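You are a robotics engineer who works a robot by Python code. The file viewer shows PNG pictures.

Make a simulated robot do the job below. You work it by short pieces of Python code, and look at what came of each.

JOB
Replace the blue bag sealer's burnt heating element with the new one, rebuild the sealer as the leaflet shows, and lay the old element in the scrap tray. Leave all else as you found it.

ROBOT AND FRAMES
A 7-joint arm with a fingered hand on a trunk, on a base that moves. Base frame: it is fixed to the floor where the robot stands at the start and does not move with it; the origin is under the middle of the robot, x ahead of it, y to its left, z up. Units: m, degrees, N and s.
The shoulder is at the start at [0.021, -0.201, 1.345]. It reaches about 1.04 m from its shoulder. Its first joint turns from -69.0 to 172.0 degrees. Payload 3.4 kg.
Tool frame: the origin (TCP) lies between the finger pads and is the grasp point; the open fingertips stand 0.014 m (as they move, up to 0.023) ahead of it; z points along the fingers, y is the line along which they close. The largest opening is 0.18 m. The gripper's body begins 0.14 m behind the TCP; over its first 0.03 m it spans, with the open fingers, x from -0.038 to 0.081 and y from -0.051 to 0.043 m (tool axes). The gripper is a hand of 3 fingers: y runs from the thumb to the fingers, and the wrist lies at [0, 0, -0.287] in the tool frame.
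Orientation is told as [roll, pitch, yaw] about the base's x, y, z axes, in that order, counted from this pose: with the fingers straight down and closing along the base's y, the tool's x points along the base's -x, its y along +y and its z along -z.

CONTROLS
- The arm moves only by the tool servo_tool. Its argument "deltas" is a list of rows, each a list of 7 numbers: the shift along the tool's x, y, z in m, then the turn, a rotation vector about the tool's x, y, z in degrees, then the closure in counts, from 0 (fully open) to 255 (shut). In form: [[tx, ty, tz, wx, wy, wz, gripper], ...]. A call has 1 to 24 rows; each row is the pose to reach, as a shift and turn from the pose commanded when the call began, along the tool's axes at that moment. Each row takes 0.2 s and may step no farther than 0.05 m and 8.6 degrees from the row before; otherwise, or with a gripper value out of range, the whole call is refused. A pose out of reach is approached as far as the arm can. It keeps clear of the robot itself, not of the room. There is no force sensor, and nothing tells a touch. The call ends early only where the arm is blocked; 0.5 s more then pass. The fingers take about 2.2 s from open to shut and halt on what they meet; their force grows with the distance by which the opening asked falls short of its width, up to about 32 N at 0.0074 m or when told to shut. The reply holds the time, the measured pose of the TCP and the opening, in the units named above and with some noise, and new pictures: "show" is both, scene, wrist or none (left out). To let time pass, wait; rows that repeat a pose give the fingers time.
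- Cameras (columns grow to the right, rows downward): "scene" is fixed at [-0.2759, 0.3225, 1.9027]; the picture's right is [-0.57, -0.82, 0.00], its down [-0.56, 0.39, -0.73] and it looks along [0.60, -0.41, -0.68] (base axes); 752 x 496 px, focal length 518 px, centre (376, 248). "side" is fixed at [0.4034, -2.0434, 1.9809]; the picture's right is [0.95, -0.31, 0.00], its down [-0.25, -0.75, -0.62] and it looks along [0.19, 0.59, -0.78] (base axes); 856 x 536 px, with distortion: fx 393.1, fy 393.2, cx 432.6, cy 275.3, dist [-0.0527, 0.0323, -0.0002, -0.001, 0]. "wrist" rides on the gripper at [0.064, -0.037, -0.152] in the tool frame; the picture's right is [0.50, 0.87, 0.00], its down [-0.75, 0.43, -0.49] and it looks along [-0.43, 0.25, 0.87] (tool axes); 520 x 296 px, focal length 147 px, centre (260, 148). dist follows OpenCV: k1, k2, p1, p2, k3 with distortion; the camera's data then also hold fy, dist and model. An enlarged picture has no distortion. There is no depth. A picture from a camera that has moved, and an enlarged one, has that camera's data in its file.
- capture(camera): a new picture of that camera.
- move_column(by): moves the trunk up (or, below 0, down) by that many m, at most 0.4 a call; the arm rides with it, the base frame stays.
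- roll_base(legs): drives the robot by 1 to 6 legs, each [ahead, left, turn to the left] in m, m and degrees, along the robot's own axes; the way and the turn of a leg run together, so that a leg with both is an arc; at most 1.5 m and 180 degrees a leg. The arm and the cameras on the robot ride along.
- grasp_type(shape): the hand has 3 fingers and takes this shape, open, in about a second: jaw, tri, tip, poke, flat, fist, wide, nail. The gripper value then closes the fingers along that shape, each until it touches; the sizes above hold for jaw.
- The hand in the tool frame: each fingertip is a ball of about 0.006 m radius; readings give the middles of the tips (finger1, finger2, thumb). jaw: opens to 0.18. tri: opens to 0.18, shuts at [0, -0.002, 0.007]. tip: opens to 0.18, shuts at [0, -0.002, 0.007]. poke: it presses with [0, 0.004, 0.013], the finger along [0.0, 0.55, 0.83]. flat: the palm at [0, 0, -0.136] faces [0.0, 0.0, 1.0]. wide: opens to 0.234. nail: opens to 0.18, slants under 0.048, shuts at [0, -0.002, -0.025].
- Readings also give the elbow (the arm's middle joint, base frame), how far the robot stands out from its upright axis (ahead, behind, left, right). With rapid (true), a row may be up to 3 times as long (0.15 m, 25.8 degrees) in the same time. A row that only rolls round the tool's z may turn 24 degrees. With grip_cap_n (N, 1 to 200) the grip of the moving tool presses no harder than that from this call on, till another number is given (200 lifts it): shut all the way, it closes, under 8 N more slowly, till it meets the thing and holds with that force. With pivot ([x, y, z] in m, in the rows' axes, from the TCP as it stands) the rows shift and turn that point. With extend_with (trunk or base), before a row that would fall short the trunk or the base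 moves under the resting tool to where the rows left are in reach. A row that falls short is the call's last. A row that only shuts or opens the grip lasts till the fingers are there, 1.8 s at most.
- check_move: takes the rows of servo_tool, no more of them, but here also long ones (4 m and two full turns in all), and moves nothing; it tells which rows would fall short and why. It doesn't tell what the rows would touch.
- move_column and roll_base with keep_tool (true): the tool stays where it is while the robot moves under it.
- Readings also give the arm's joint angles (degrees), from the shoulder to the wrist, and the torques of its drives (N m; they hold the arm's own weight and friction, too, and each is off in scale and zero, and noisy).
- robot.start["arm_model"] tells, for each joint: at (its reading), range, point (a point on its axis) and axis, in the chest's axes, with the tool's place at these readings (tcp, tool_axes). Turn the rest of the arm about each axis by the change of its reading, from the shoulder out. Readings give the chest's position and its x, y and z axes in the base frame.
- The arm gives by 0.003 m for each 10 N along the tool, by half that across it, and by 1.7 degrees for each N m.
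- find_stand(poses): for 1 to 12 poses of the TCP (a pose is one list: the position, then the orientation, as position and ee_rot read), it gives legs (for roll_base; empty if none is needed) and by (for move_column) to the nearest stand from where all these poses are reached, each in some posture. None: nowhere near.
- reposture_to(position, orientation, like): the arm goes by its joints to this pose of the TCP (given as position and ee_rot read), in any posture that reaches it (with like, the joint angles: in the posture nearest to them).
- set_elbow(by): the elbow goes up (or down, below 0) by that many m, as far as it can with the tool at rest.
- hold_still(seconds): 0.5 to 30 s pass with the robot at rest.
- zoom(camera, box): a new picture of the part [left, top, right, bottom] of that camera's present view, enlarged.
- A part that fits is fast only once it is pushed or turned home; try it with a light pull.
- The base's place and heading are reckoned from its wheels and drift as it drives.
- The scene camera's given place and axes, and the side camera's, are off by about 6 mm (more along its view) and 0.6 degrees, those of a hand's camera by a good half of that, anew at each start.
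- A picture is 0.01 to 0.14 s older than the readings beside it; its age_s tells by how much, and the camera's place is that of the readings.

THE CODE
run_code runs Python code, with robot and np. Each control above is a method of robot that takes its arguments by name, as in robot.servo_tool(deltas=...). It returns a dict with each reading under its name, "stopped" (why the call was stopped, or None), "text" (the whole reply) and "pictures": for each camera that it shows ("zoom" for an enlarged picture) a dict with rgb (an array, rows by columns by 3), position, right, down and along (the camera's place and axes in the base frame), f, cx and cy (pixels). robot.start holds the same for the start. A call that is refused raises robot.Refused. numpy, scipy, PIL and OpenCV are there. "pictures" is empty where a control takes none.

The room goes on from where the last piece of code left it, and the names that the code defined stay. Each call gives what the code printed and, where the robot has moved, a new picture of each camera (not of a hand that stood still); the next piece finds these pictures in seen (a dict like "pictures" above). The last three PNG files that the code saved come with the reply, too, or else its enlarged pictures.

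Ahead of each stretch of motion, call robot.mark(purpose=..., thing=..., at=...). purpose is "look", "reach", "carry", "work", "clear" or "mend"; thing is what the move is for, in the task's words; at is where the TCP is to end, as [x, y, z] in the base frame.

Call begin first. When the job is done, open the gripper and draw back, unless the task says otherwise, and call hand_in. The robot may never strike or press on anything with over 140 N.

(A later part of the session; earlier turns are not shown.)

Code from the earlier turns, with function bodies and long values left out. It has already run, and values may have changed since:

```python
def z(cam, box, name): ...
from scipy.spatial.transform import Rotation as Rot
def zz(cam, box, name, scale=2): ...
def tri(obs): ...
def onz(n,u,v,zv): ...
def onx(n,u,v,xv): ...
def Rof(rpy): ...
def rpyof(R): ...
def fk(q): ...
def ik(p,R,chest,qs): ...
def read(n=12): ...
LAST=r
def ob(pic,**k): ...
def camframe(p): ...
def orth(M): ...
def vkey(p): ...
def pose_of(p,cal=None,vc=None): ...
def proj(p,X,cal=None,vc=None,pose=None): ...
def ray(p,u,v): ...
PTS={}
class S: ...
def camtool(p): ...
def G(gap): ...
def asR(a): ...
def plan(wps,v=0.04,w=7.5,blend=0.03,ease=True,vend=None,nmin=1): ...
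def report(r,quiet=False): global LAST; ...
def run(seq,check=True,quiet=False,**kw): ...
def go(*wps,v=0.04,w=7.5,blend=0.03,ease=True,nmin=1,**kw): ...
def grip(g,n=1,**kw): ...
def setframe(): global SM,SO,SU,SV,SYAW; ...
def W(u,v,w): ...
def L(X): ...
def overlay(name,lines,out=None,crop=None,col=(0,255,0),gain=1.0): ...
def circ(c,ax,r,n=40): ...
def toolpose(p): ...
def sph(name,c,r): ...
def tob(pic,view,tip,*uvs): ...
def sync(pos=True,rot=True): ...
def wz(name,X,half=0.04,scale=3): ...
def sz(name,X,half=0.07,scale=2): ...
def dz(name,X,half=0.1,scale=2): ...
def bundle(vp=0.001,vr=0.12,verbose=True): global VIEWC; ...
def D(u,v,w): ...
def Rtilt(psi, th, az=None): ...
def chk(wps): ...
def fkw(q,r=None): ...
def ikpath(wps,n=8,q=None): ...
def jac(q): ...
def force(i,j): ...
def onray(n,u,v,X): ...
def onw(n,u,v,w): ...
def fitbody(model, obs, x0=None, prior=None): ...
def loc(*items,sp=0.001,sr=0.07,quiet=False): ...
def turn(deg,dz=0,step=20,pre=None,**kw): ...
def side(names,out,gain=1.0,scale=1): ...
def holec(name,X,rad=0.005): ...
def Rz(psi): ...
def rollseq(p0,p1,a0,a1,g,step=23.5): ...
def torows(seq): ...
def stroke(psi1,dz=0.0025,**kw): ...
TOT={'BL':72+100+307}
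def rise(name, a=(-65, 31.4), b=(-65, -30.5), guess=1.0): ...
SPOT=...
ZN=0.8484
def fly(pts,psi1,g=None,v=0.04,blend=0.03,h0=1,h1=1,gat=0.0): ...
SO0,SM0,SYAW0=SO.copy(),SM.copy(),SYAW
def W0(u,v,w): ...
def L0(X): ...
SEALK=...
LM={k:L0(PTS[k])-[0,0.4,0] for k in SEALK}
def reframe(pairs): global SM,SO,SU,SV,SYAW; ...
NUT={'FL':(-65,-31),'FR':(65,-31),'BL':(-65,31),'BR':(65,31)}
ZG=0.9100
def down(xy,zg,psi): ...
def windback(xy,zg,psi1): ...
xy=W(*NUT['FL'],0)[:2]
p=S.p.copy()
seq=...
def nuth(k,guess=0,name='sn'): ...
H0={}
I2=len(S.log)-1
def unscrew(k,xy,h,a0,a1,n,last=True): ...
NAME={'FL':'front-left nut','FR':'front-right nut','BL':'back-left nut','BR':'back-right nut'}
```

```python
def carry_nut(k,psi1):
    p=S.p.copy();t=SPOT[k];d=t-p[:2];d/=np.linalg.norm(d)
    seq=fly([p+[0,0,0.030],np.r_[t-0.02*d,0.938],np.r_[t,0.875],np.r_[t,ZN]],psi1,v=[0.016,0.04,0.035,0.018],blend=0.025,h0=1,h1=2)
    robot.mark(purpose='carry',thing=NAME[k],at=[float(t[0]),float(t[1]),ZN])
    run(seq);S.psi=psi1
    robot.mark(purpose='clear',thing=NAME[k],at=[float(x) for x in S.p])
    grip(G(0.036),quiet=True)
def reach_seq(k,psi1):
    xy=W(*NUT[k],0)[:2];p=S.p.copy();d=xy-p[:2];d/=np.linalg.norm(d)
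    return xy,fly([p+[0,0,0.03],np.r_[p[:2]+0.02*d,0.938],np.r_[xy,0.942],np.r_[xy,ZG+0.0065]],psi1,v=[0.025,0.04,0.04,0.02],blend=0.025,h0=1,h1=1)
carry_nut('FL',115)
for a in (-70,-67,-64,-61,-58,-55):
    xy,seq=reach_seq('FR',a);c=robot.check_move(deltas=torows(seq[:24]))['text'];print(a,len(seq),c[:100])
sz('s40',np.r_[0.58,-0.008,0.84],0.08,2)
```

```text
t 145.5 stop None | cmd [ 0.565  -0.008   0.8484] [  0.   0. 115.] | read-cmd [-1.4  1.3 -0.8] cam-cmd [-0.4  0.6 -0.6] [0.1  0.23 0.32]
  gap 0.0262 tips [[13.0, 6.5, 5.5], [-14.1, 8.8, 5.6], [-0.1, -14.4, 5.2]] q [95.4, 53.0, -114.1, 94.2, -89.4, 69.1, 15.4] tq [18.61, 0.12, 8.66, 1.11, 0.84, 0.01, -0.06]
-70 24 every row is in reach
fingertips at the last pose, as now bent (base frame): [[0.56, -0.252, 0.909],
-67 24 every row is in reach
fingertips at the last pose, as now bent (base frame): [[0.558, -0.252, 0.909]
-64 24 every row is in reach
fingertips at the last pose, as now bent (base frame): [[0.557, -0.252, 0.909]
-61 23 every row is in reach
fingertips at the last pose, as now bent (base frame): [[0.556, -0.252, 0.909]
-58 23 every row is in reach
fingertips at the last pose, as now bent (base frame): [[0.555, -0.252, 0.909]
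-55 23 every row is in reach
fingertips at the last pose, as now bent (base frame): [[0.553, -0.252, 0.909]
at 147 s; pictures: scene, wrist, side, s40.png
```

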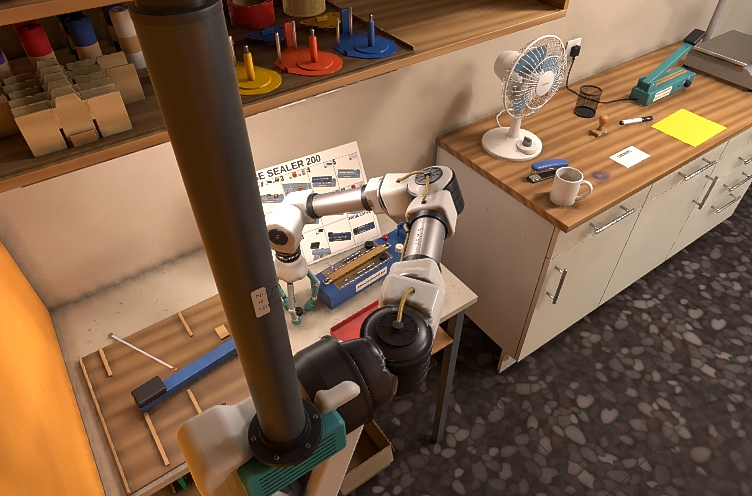

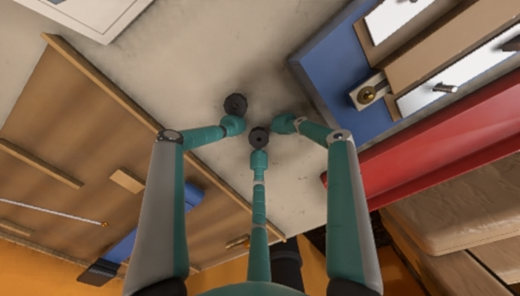

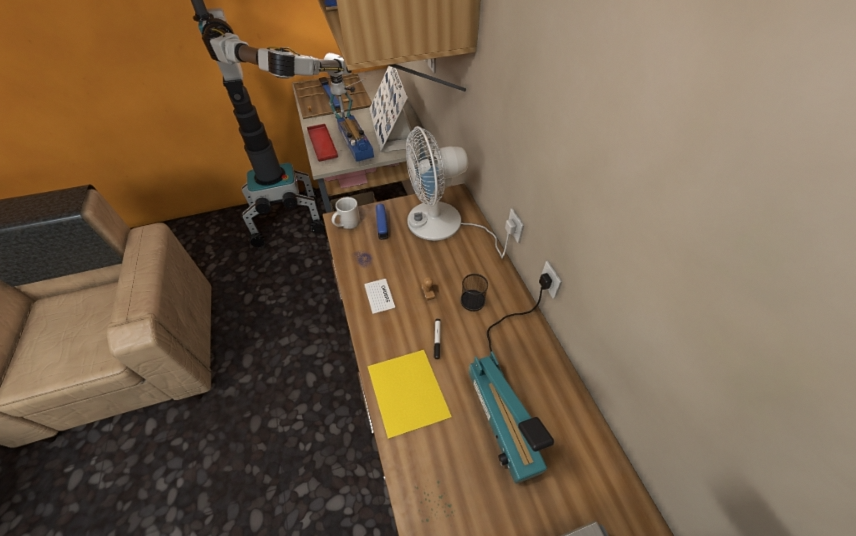

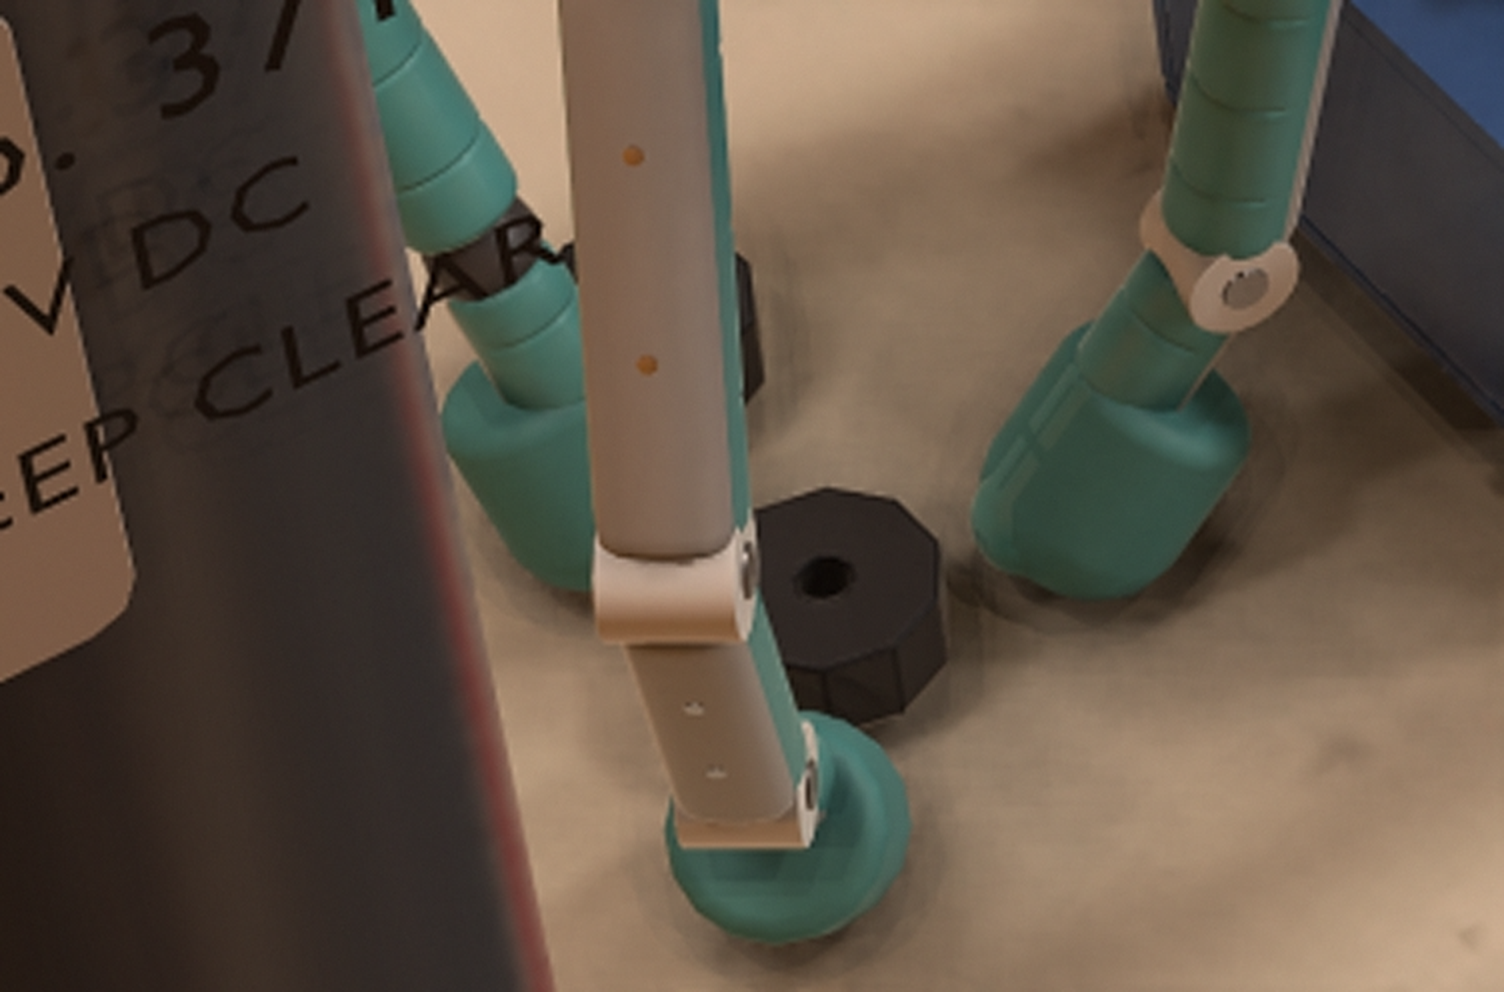

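```python
def reach_seq(k,psi1):
    xy=W(*NUT[k],0)[:2];p=S.p.copy();d=xy-p[:2];d/=np.linalg.norm(d)
    n=int(np.ceil(abs(psi1-S.psi)/8.45))
    first=[(p+[0,0,0.007],Rz(S.psi),S.g),(p+[0,0,0.021],Rz(S.psi),S.g)]
    S.p=p+[0,0,0.021]
    base=plan([(q,None,None) for q in [p+[0,0,0.04],np.r_[p[:2]+0.02*d,0.938],np.r_[xy,0.942],np.r_[xy,ZG+0.0065]]],[0.04,0.04,0.04,0.014],7.5,0.025,False,nmin=n)
    S.p=p;m=len(base)
    return xy,first+[(q,Rz(S.psi+(psi1-S.psi)*(i+1)/m),S.g) for i,(q,_,_) in enumerate(base)]
xy,seq=reach_seq('FR',-68)
print(len(seq));print(np.round([np.r_[L(p),rpyof(R)[2],g] for p,R,g in seq],1).tolist())
robot.mark(purpose='reach',thing=NAME['FR'],at=[float(xy[0]),float(xy[1]),ZG])
run(seq);S.psi=-68
print(LAST['text'].split('joints allow')[1][:60])
H0['FR']=nuth('FR',0,'s41');print(H0)
wz('w41',W(65,-31,16),0.06,3)
```

```text
24
[[-201.3, 5.9, -30.4, 115.0, 204.0], [-201.3, 5.9, -16.4, 115.0, 204.0], [-200.7, 5.9, 0.8, 106.7, 204.0], [-195.5, 5.1, 17.2, 98.4, 204.0], [-188.9, 4.2, 33.1, 90.0, 204.0], [-178.1, 2.7, 46.2, 81.7, 204.0], [-162.3, 0.5, 52.2, 73.4, 204.0], [-145.2, -1.8, 52.8, 65.1, 204.0], [-128.2, -4.2, 53.1, 56.8, 204.0], [-111.1, -6.6, 53.4, 48.5, 204.0], [-94.0, -8.9, 53.7, 40.1, 204.0], [-77.0, -11.3, 53.9, 31.8, 204.0], [-59.9, -13.7, 54.2, 23.5, 204.0], [-42.8, -16.0, 54.5, 15.2, 204.0], [-25.8, -18.4, 54.8, 6.9, 204.0], [-8.7, -20.8, 55.0, -1.5, 204.0], [8.4, -23.1, 55.3, -9.8, 204.0], [25.4, -25.5, 55.6, -18.1, 204.0], [42.5, -27.9, 55.9, -26.4, 204.0], [59.4, -30.2, 54.7, -34.7, 204.0], [64.3, -30.9, 48.8, -43.0, 204.0], [65.0, -31.0, 42.8, -51.4, 204.0], [65.0, -31.0, 36.8, -59.7, 204.0], [65.0, -31.0, 30.7, -68.0, 204.0]]
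t 152.5 stop None | cmd [ 0.5544 -0.2766  0.9165] [  0.   0. -68.] | read-cmd [1.  2.  0.2] cam-cmd [ 1.6  0.6 -1.7] [0.04 0.22 0.15]
  gap 0.0352 tips [[21.0, 12.3, 6.8], [-21.9, 12.1, 6.6], [0.4, -25.7, 8.0]] q [103.6, 74.4, -114.9, 78.0, -84.2, 78.0, 160.3] tq [14.62, -4.26, 9.02, 0.43, 1.06, 0.02, -0.11]
 a turn about the tool's z of: [10.0, -330.0]
trunk travel l
{'FL': -0.02, 'FR': (-0.0, 0.05)}
at 152 s; pictures: scene, wrist, side, s41.png, w41.png
```

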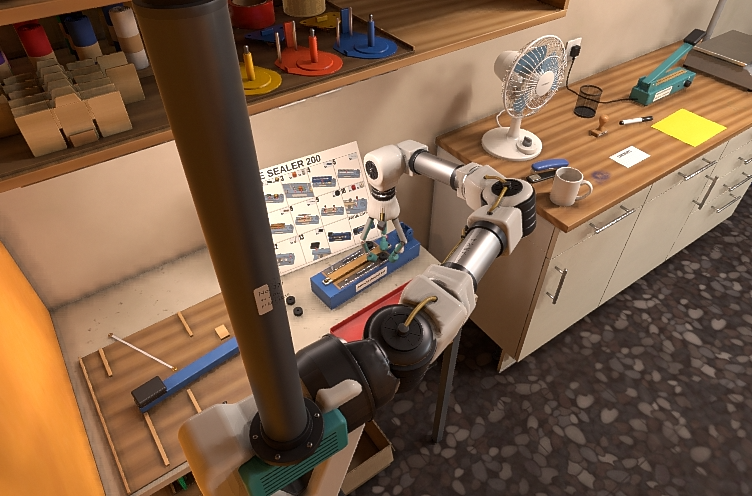

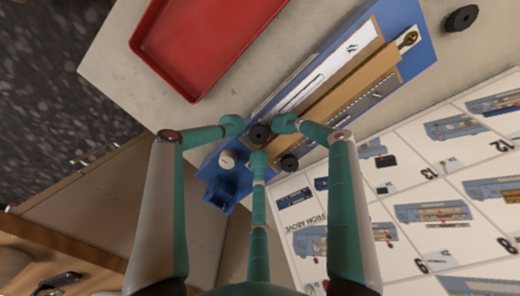

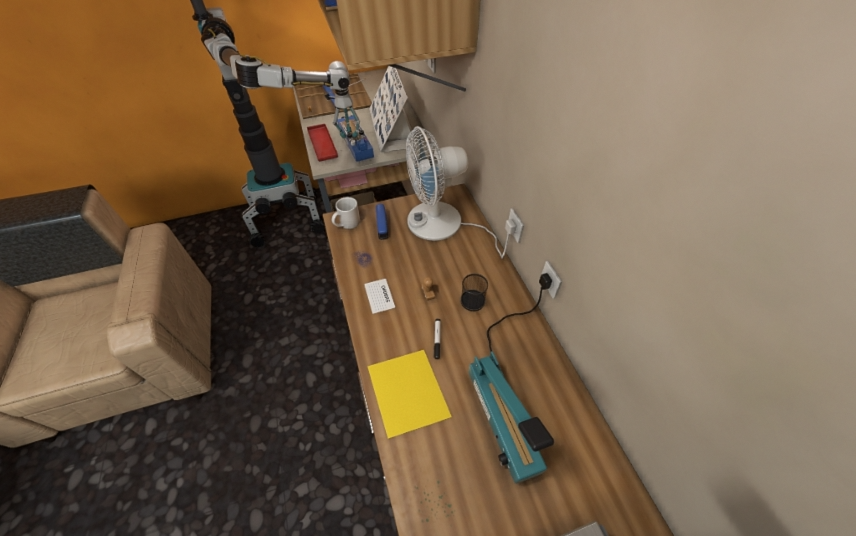

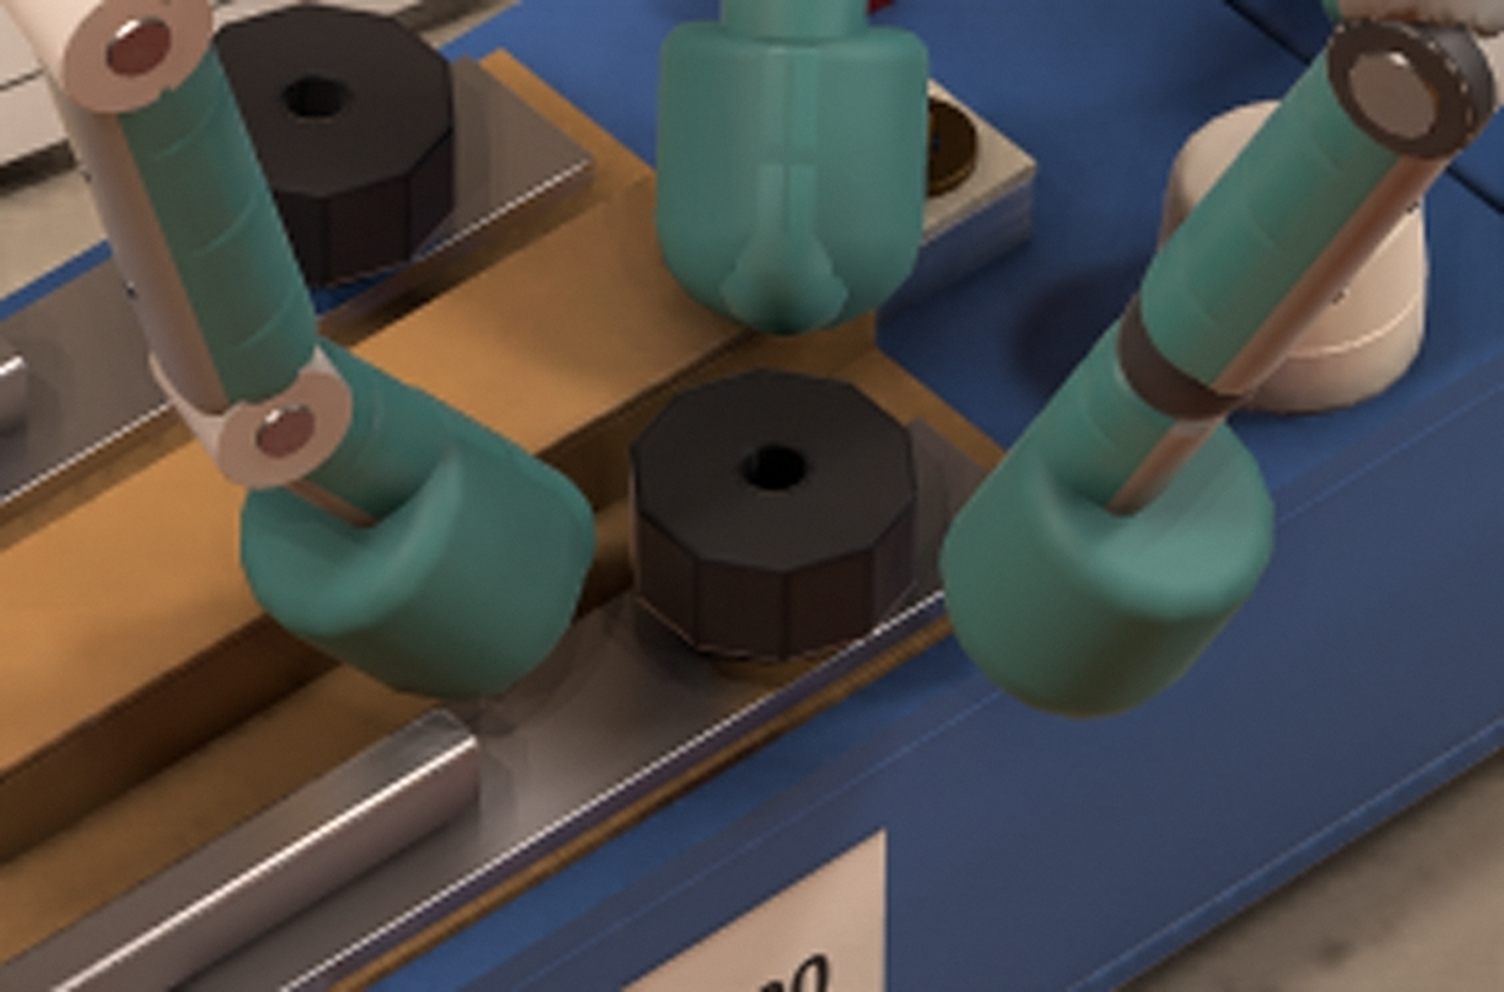

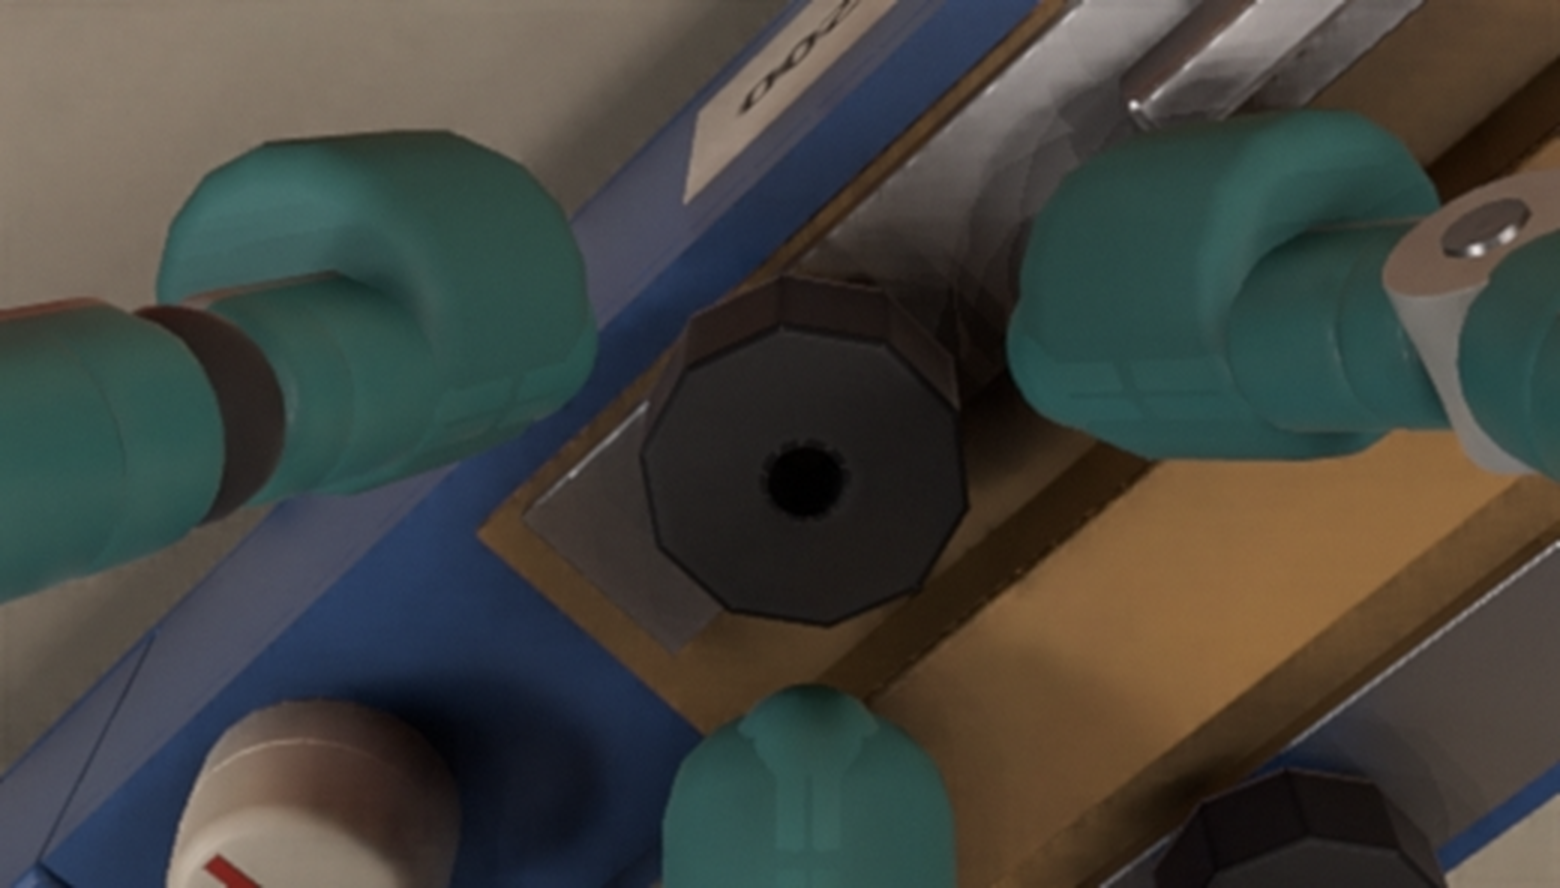

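```python
robot.mark(purpose='work',thing=NAME['FR'],at=[float(xy[0]),float(xy[1]),ZG])
run(down(xy,ZG,-68),grip_cap_n=16,quiet=True);I2=len(S.log)-1
stroke(257,dz=0.0008);TOT['FR']=325
h,e=nuth('FR',0.7);print(h,e,force(I2,-1)[0])
if 0.45<h<1.0:
    h=unscrew('FR',xy,h,-73,257,2,last=False)
    if 1.8<h<2.5: h=unscrew('FR',xy,h,30,257,1)
wz('w42',W(65,-31,16),0.05,3)
```

```text
t 157.5 stop None | cmd [ 0.5544 -0.2766  0.9108] [   0.    0. -103.] | read-cmd [ 1.4  1.9 -0.5] cam-cmd [ 2.9 -0.7 -0.3] [-0.31 -0.08  0.29]
  gap 0.0275 tips [[12.7, 7.3, 5.5], [-12.8, 8.1, 6.4], [-0.3, -15.9, 5.2]] q [100.8, 74.9, -111.6, 78.4, -85.6, 78.0, -164.6] tq [12.3, -2.41, 7.77, 0.47, 1.04, 0.87, -0.13]
0.6 0.14 [-0.1 -0.5 -0.8]
FR 655 1.34 0.17 [1.3 1.  0.2] 0.0269 -164.7
FR 985 2.08 0.13 [ 1.  -0.9 -0.2] 0.0254 -164.4
t 180.5 stop None | cmd [ 0.5544 -0.2766  0.9139] [   0.    0. -103.] | read-cmd [0.6 2.4 0. ] cam-cmd [ 1.8 -0.3 -0.1] [-0.17 -0.04  0.32]
  gap 0.0237 tips [[13.5, 8.3, 6.2], [-14.6, 8.1, 5.8], [-0.7, -16.1, 6.1]] q [88.2, 75.5, -95.6, 78.1, -89.4, 81.3, -164.6] tq [14.73, 2.46, 9.14, 0.2, 0.35, 0.42, -0.08]
FR 1212 5.22 0.51 [ 3.1 -3.9  3.2] 0.0237 -164.6
at 181 s; pictures: scene, wrist, side, sn.png, w42.png
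```

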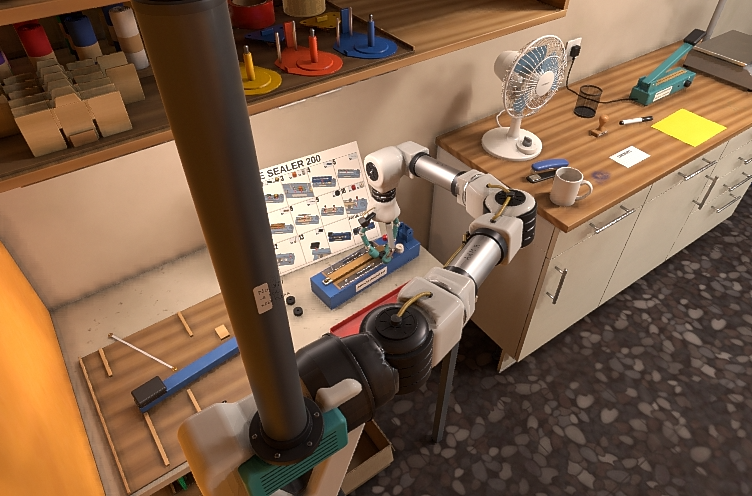

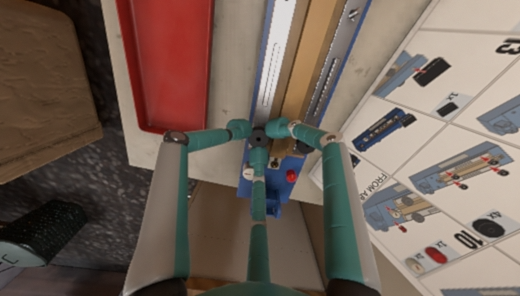

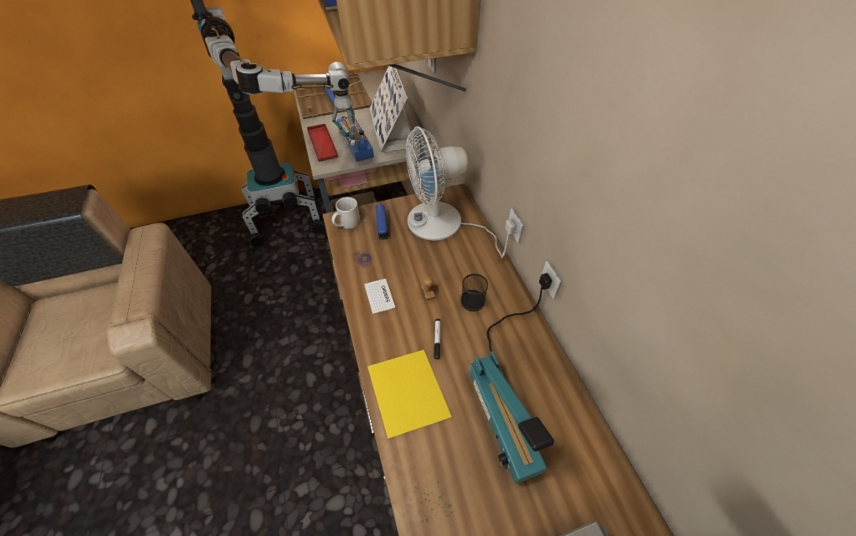

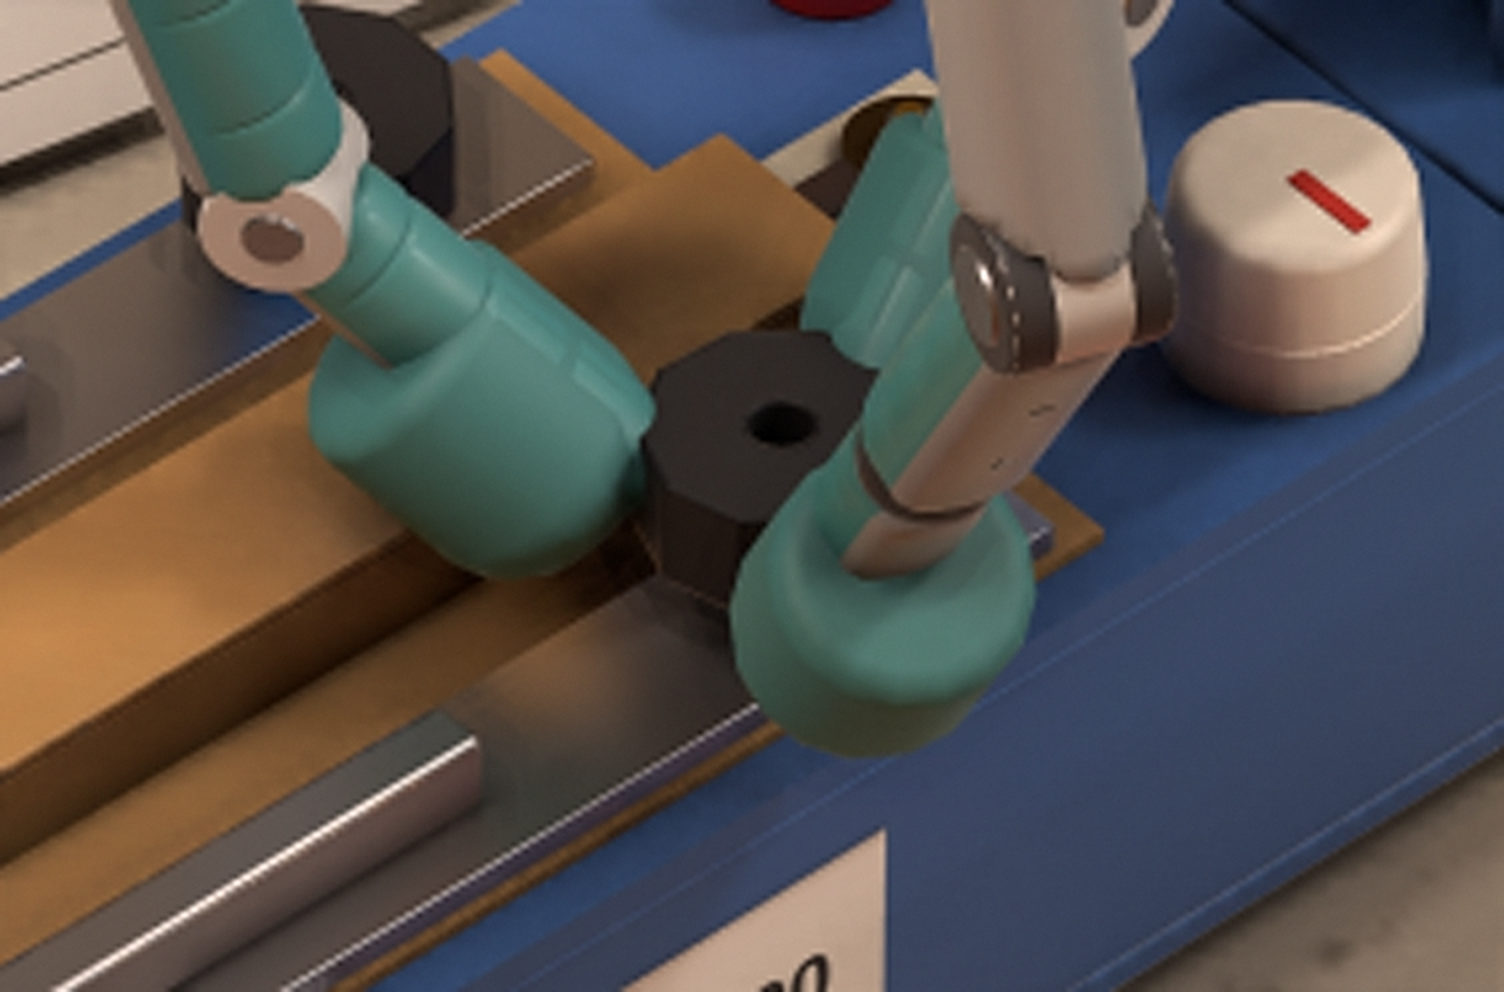

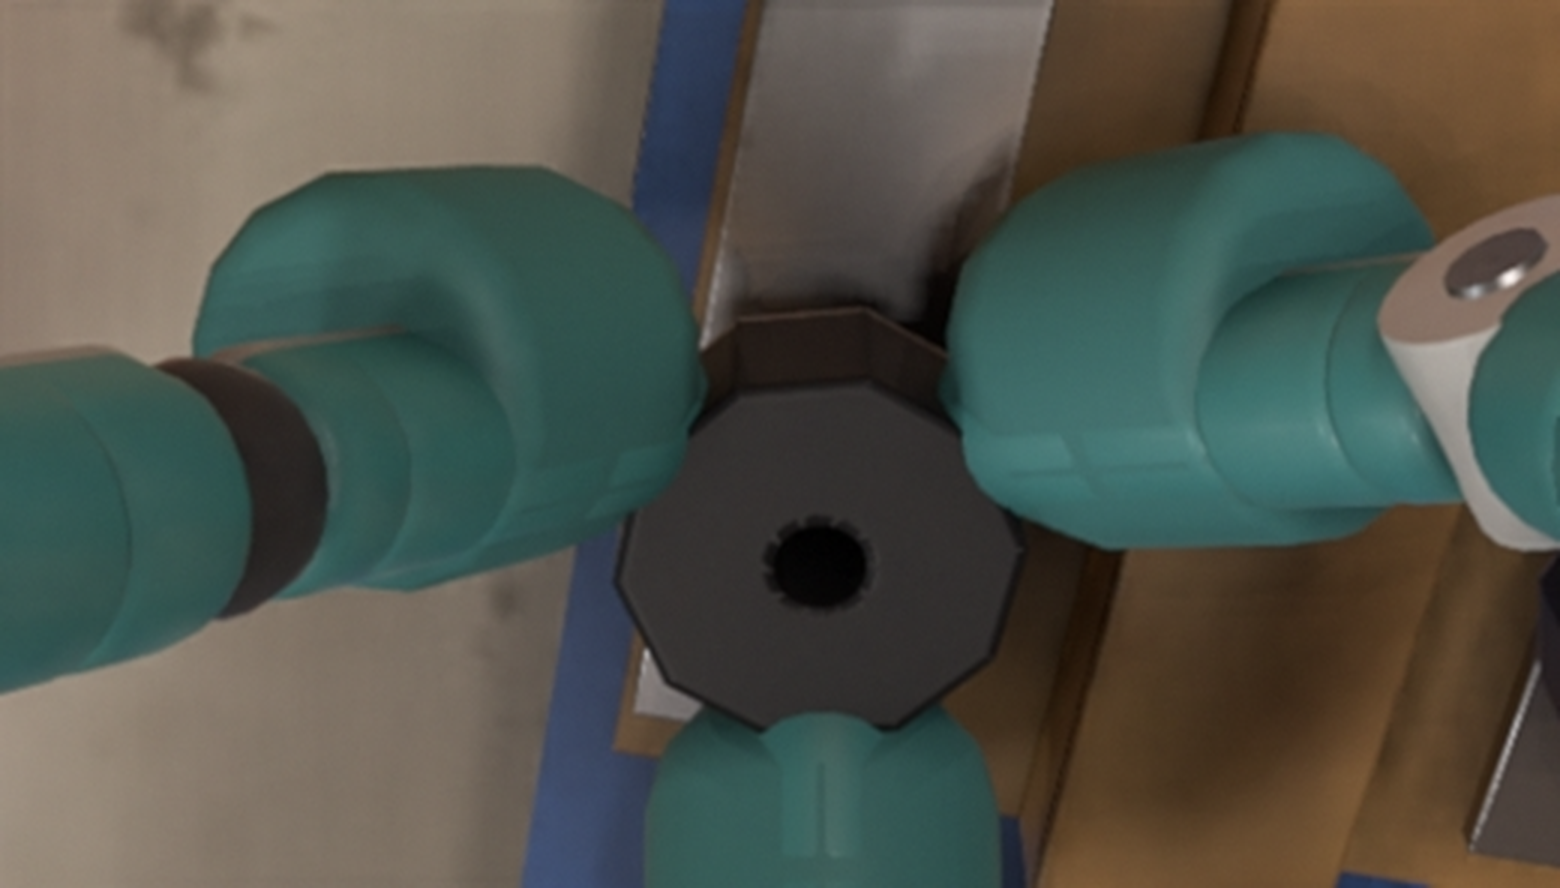

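```python
SPOT['FR']=np.array([0.517,-0.004]);SPOT['BR']=np.array([0.469,0.003])
carry_nut('FR',140)
xy,seq=reach_seq('BR',-42);print(len(seq))
robot.mark(purpose='reach',thing=NAME['BR'],at=[float(xy[0]),float(xy[1]),ZG])
run(seq);S.psi=-42
print(LAST['text'].split('joints allow')[1][:60])
H0['BR']=nuth('BR',0,'s43');print(H0)
wz('w43',W(65,31,16),0.06,3); sz('s43b',np.r_[0.56,-0.008,0.84],0.1,2)
```

```text
t 184.3 stop None | cmd [ 0.517  -0.004   0.8484] [  0.   0. 140.] | read-cmd [-0.3  2.8  1.2] cam-cmd [0.2 0.2 0.2] [-0.02  0.19  0.18]
  gap 0.0234 tips [[13.5, 8.3, 6.2], [-14.6, 8.1, 5.8], [-0.7, -16.1, 6.1]] q [86.8, 58.7, -102.7, 103.6, -96.8, 74.6, -4.1] tq [16.66, 1.02, 8.89, 1.57, 0.86, -0.04, -0.1]
24
t 191.6 stop None | cmd [ 0.6161 -0.2705  0.9165] [  0.   0. -42.] | read-cmd [ 0.3  2.2 -0.3] cam-cmd [ 0.6  1.2 -0.7] [-0.11  0.03  0.27]
  gap 0.0351 tips [[21.8, 11.8, 6.8], [-21.3, 11.9, 8.2], [0.7, -24.0, 7.2]] q [89.5, 65.9, -97.2, 65.5, -87.4, 81.5, 131.3] tq [17.94, 1.59, 8.67, 0.75, 0.91, 0.18, -0.02]
 a turn about the tool's z of: [40.0, -300.0]
trunk travel l
{'FL': -0.02, 'FR': (-0.0, 0.05), 'BR': (-0.2, 0.21)}
at 192 s; pictures: scene, wrist, side, s43.png, w43.png, s43b.png
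```

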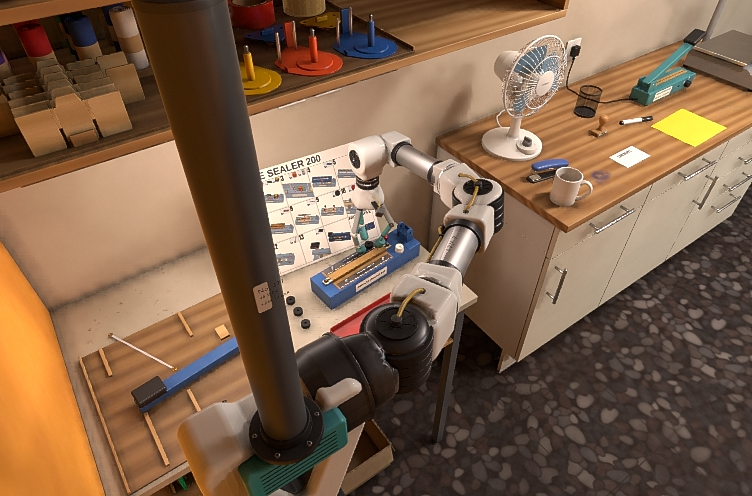

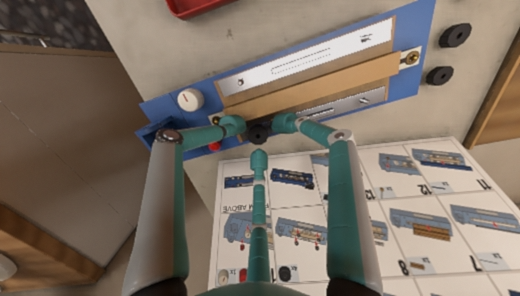

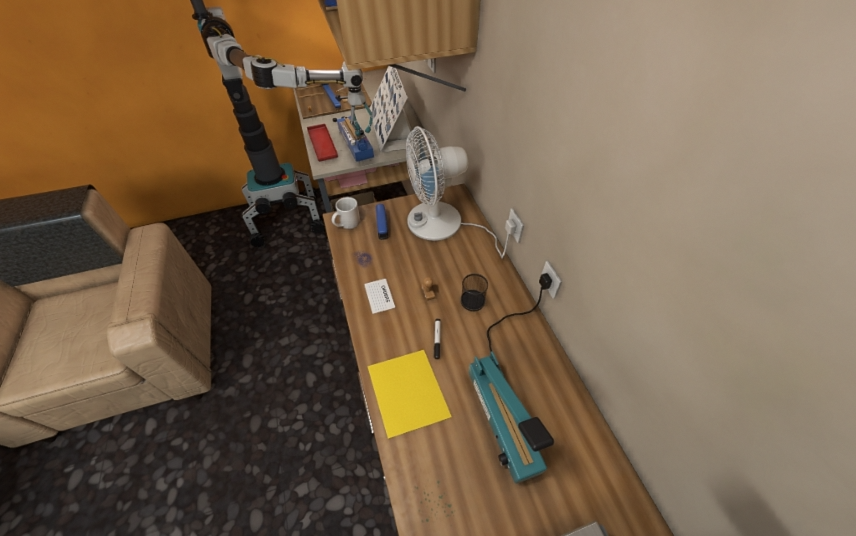

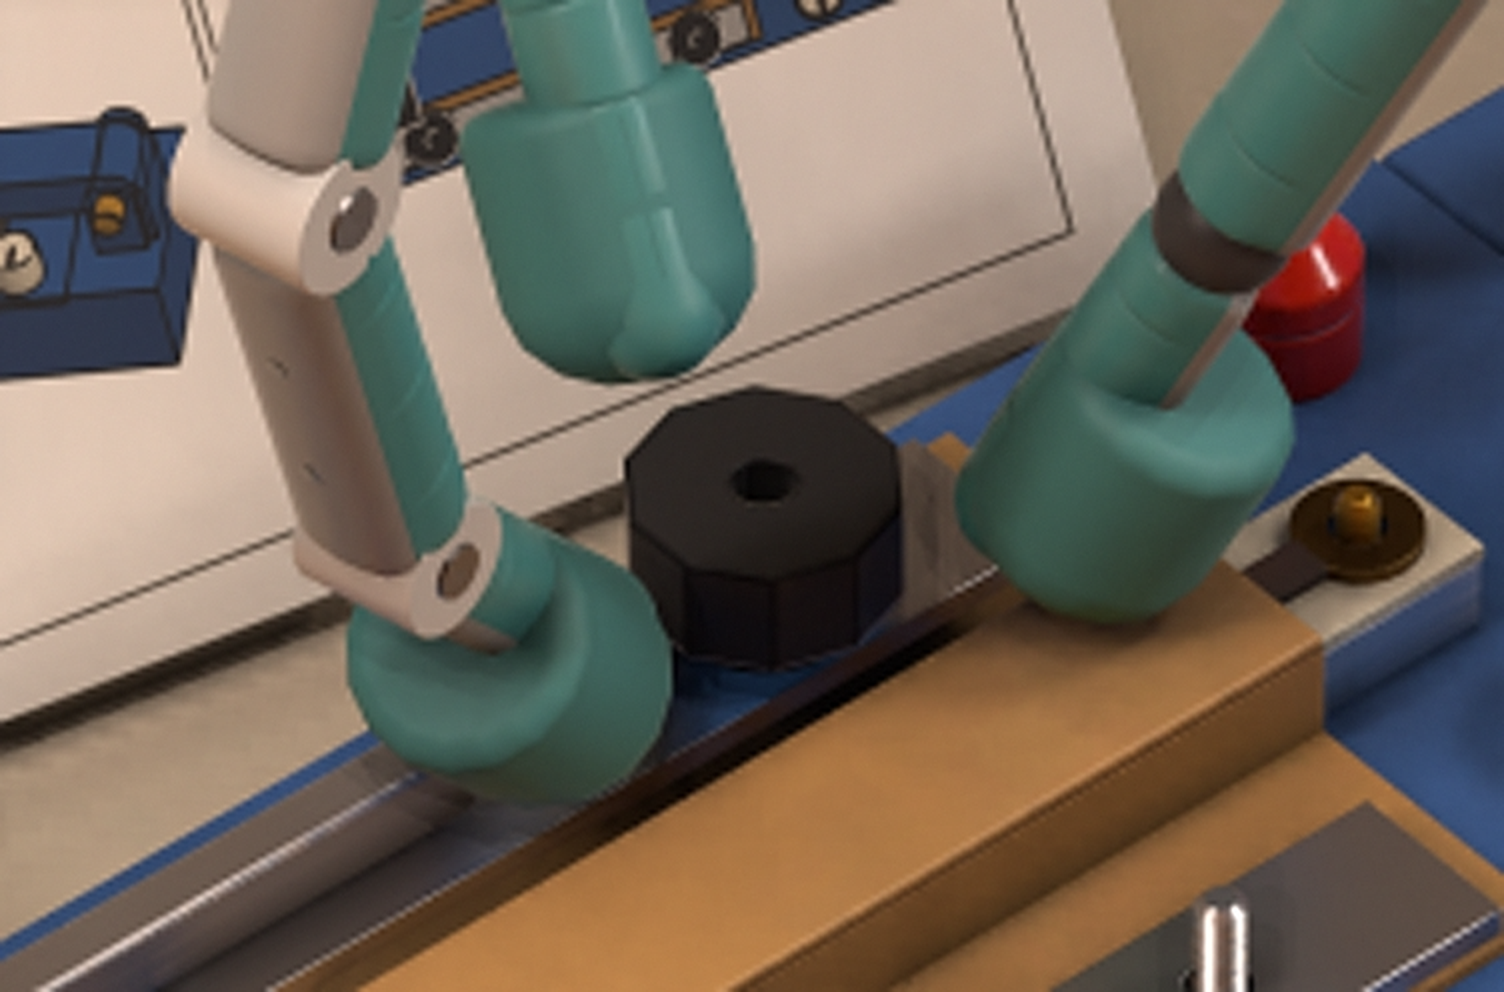

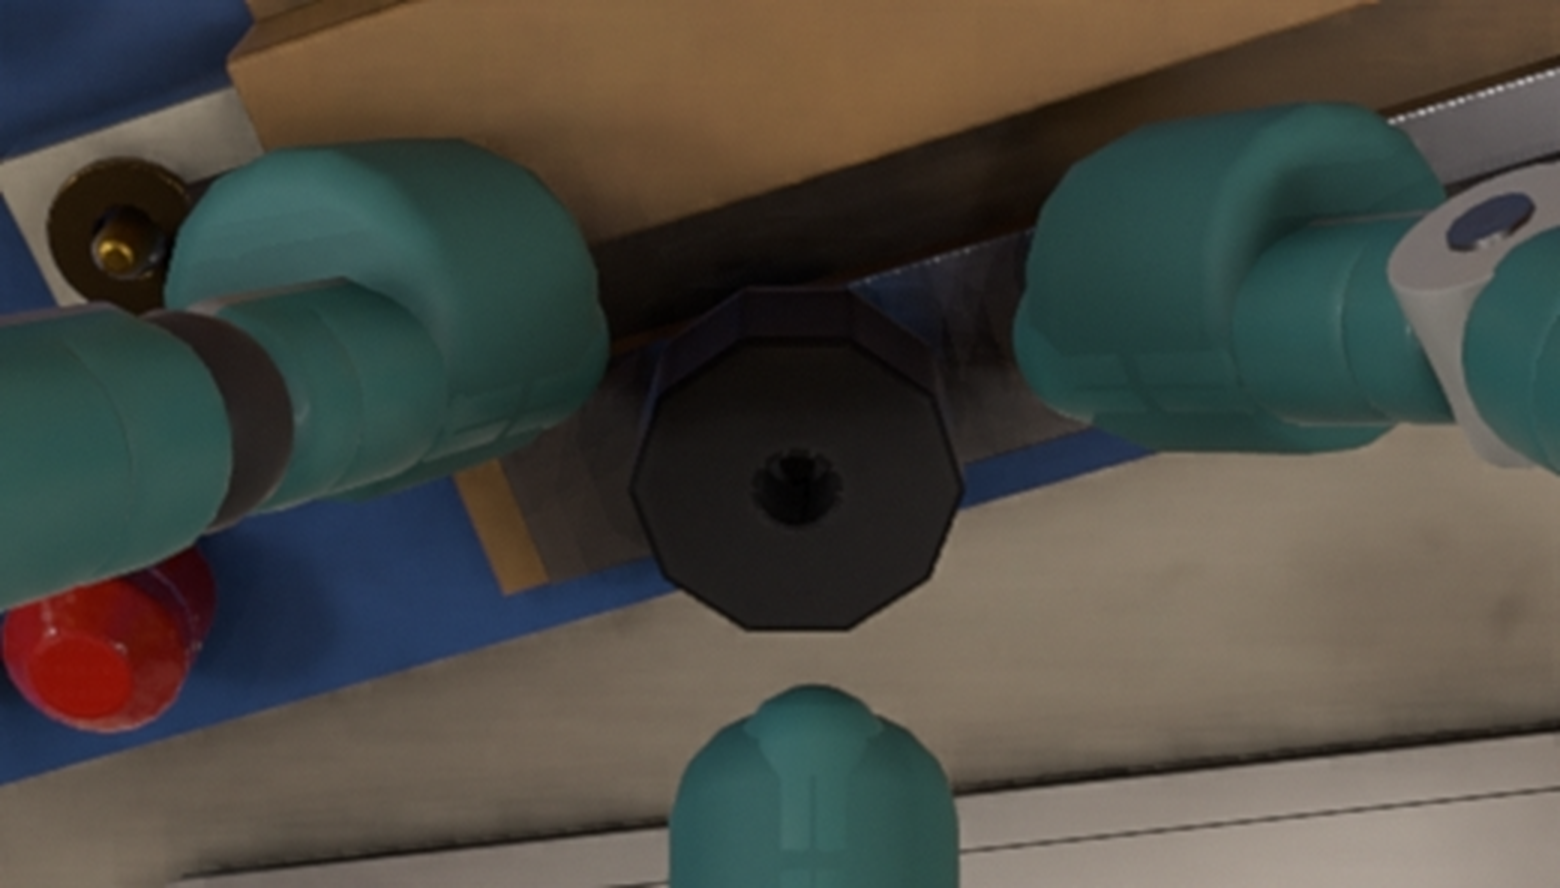

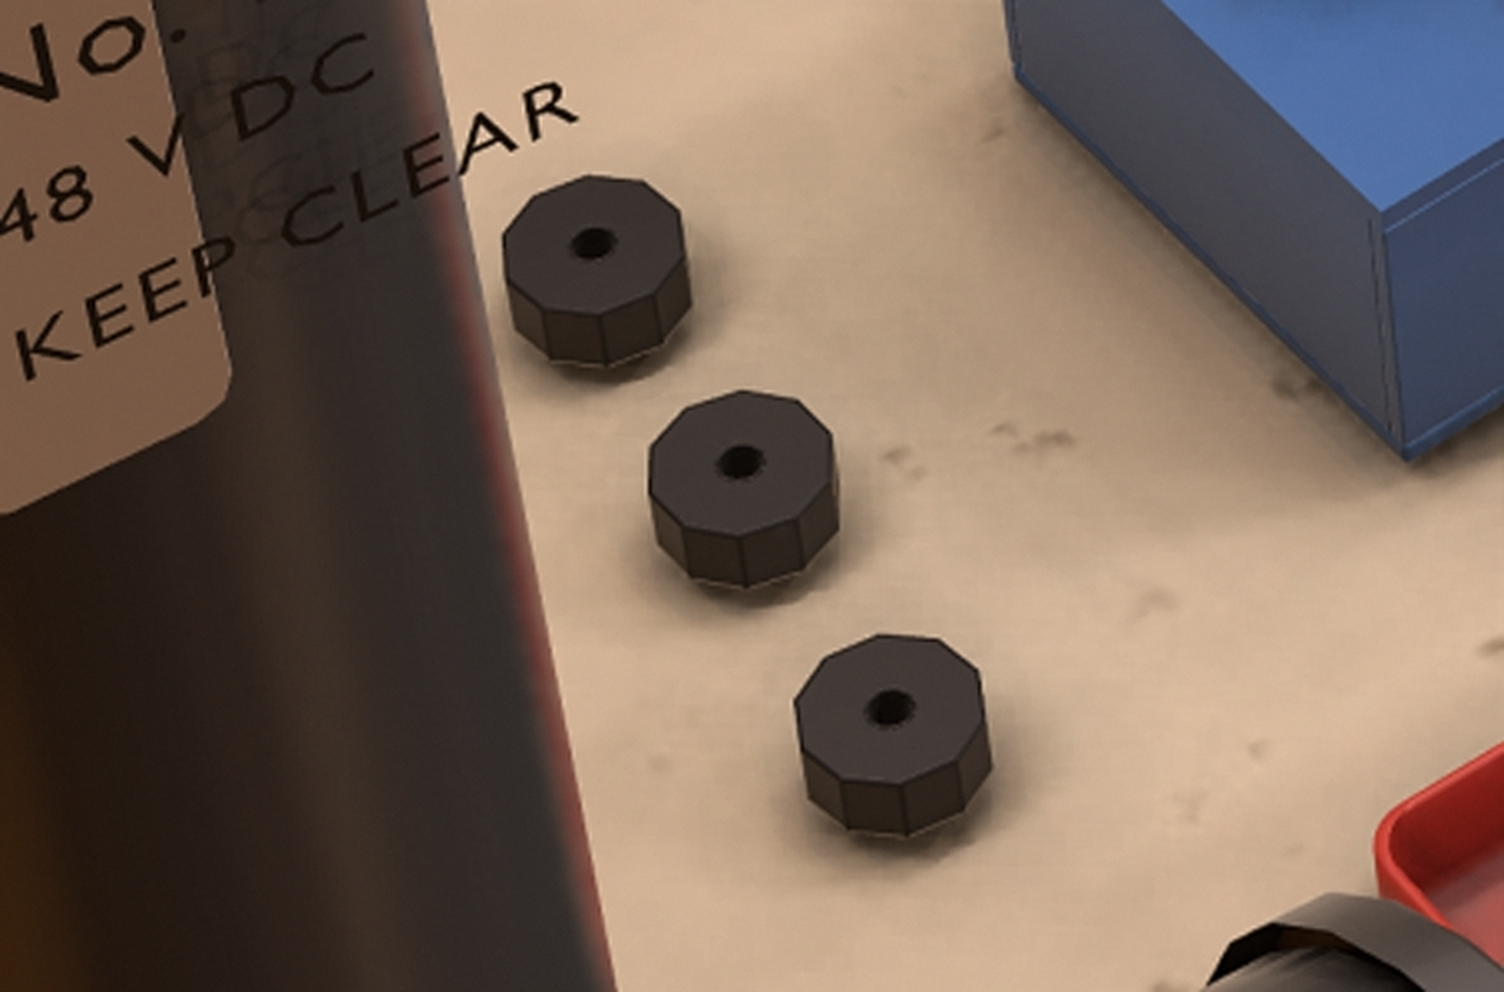

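```python
xy=xy+[-0.0004,-0.0003]
robot.mark(purpose='work',thing=NAME['BR'],at=[float(xy[0]),float(xy[1]),ZG])
run(down(xy,ZG,-42),grip_cap_n=16,quiet=True);I2=len(S.log)-1
stroke(254,dz=0.0008);TOT['BR']=296
h,e=nuth('BR',0.5);print(h,e,force(I2,-1)[0])
if 0.2<h<0.9:
    h=unscrew('BR',xy,h,-48,254,3)
wz('w44',W(65,31,16),0.05,3)
```

```text
t 196.3 stop None | cmd [ 0.6157 -0.2708  0.9108] [   0.    0. -106.] | read-cmd [-0.7  4.2  0.1] cam-cmd [ 0.2  1.8 -0.2] [-0.06 -0.08  0.55]
  gap 0.026 tips [[13.5, 8.7, 5.7], [-13.7, 7.9, 4.9], [-0.2, -14.8, 4.8]] q [89.1, 66.4, -96.3, 66.1, -87.7, 81.5, -164.8] tq [16.61, 3.58, 8.36, 0.12, 0.59, 0.75, -0.07]
0.4 0.04 [ 1.  -1.8 -0. ]
BR 598 1.16 0.02 [0.6 0.2 0.4] 0.0259 -164.3
BR 900 1.84 0.2 [-1.  -3.1  0.7] 0.0257 -164.4
t 218.8 stop None | cmd [ 0.6157 -0.2708  0.9136] [   0.    0. -106.] | read-cmd [ 0.6  2.7 -2. ] cam-cmd [-1.5  1.1 -1.3] [-0.35  0.03  0.25]
  gap 0.0265 tips [[13.7, 6.9, 5.4], [-14.6, 8.3, 5.4], [0.2, -15.1, 5.1]] q [88.5, 66.3, -94.9, 66.1, -88.5, 82.3, -164.5] tq [16.22, 2.14, 8.29, 0.05, 0.67, 0.59, -0.09]
BR 1202 3.2 0.36 [ 0.5 -0.7  2. ] 0.0265 -164.5
at 219 s; pictures: scene, wrist, side, sn.png, w44.png
```

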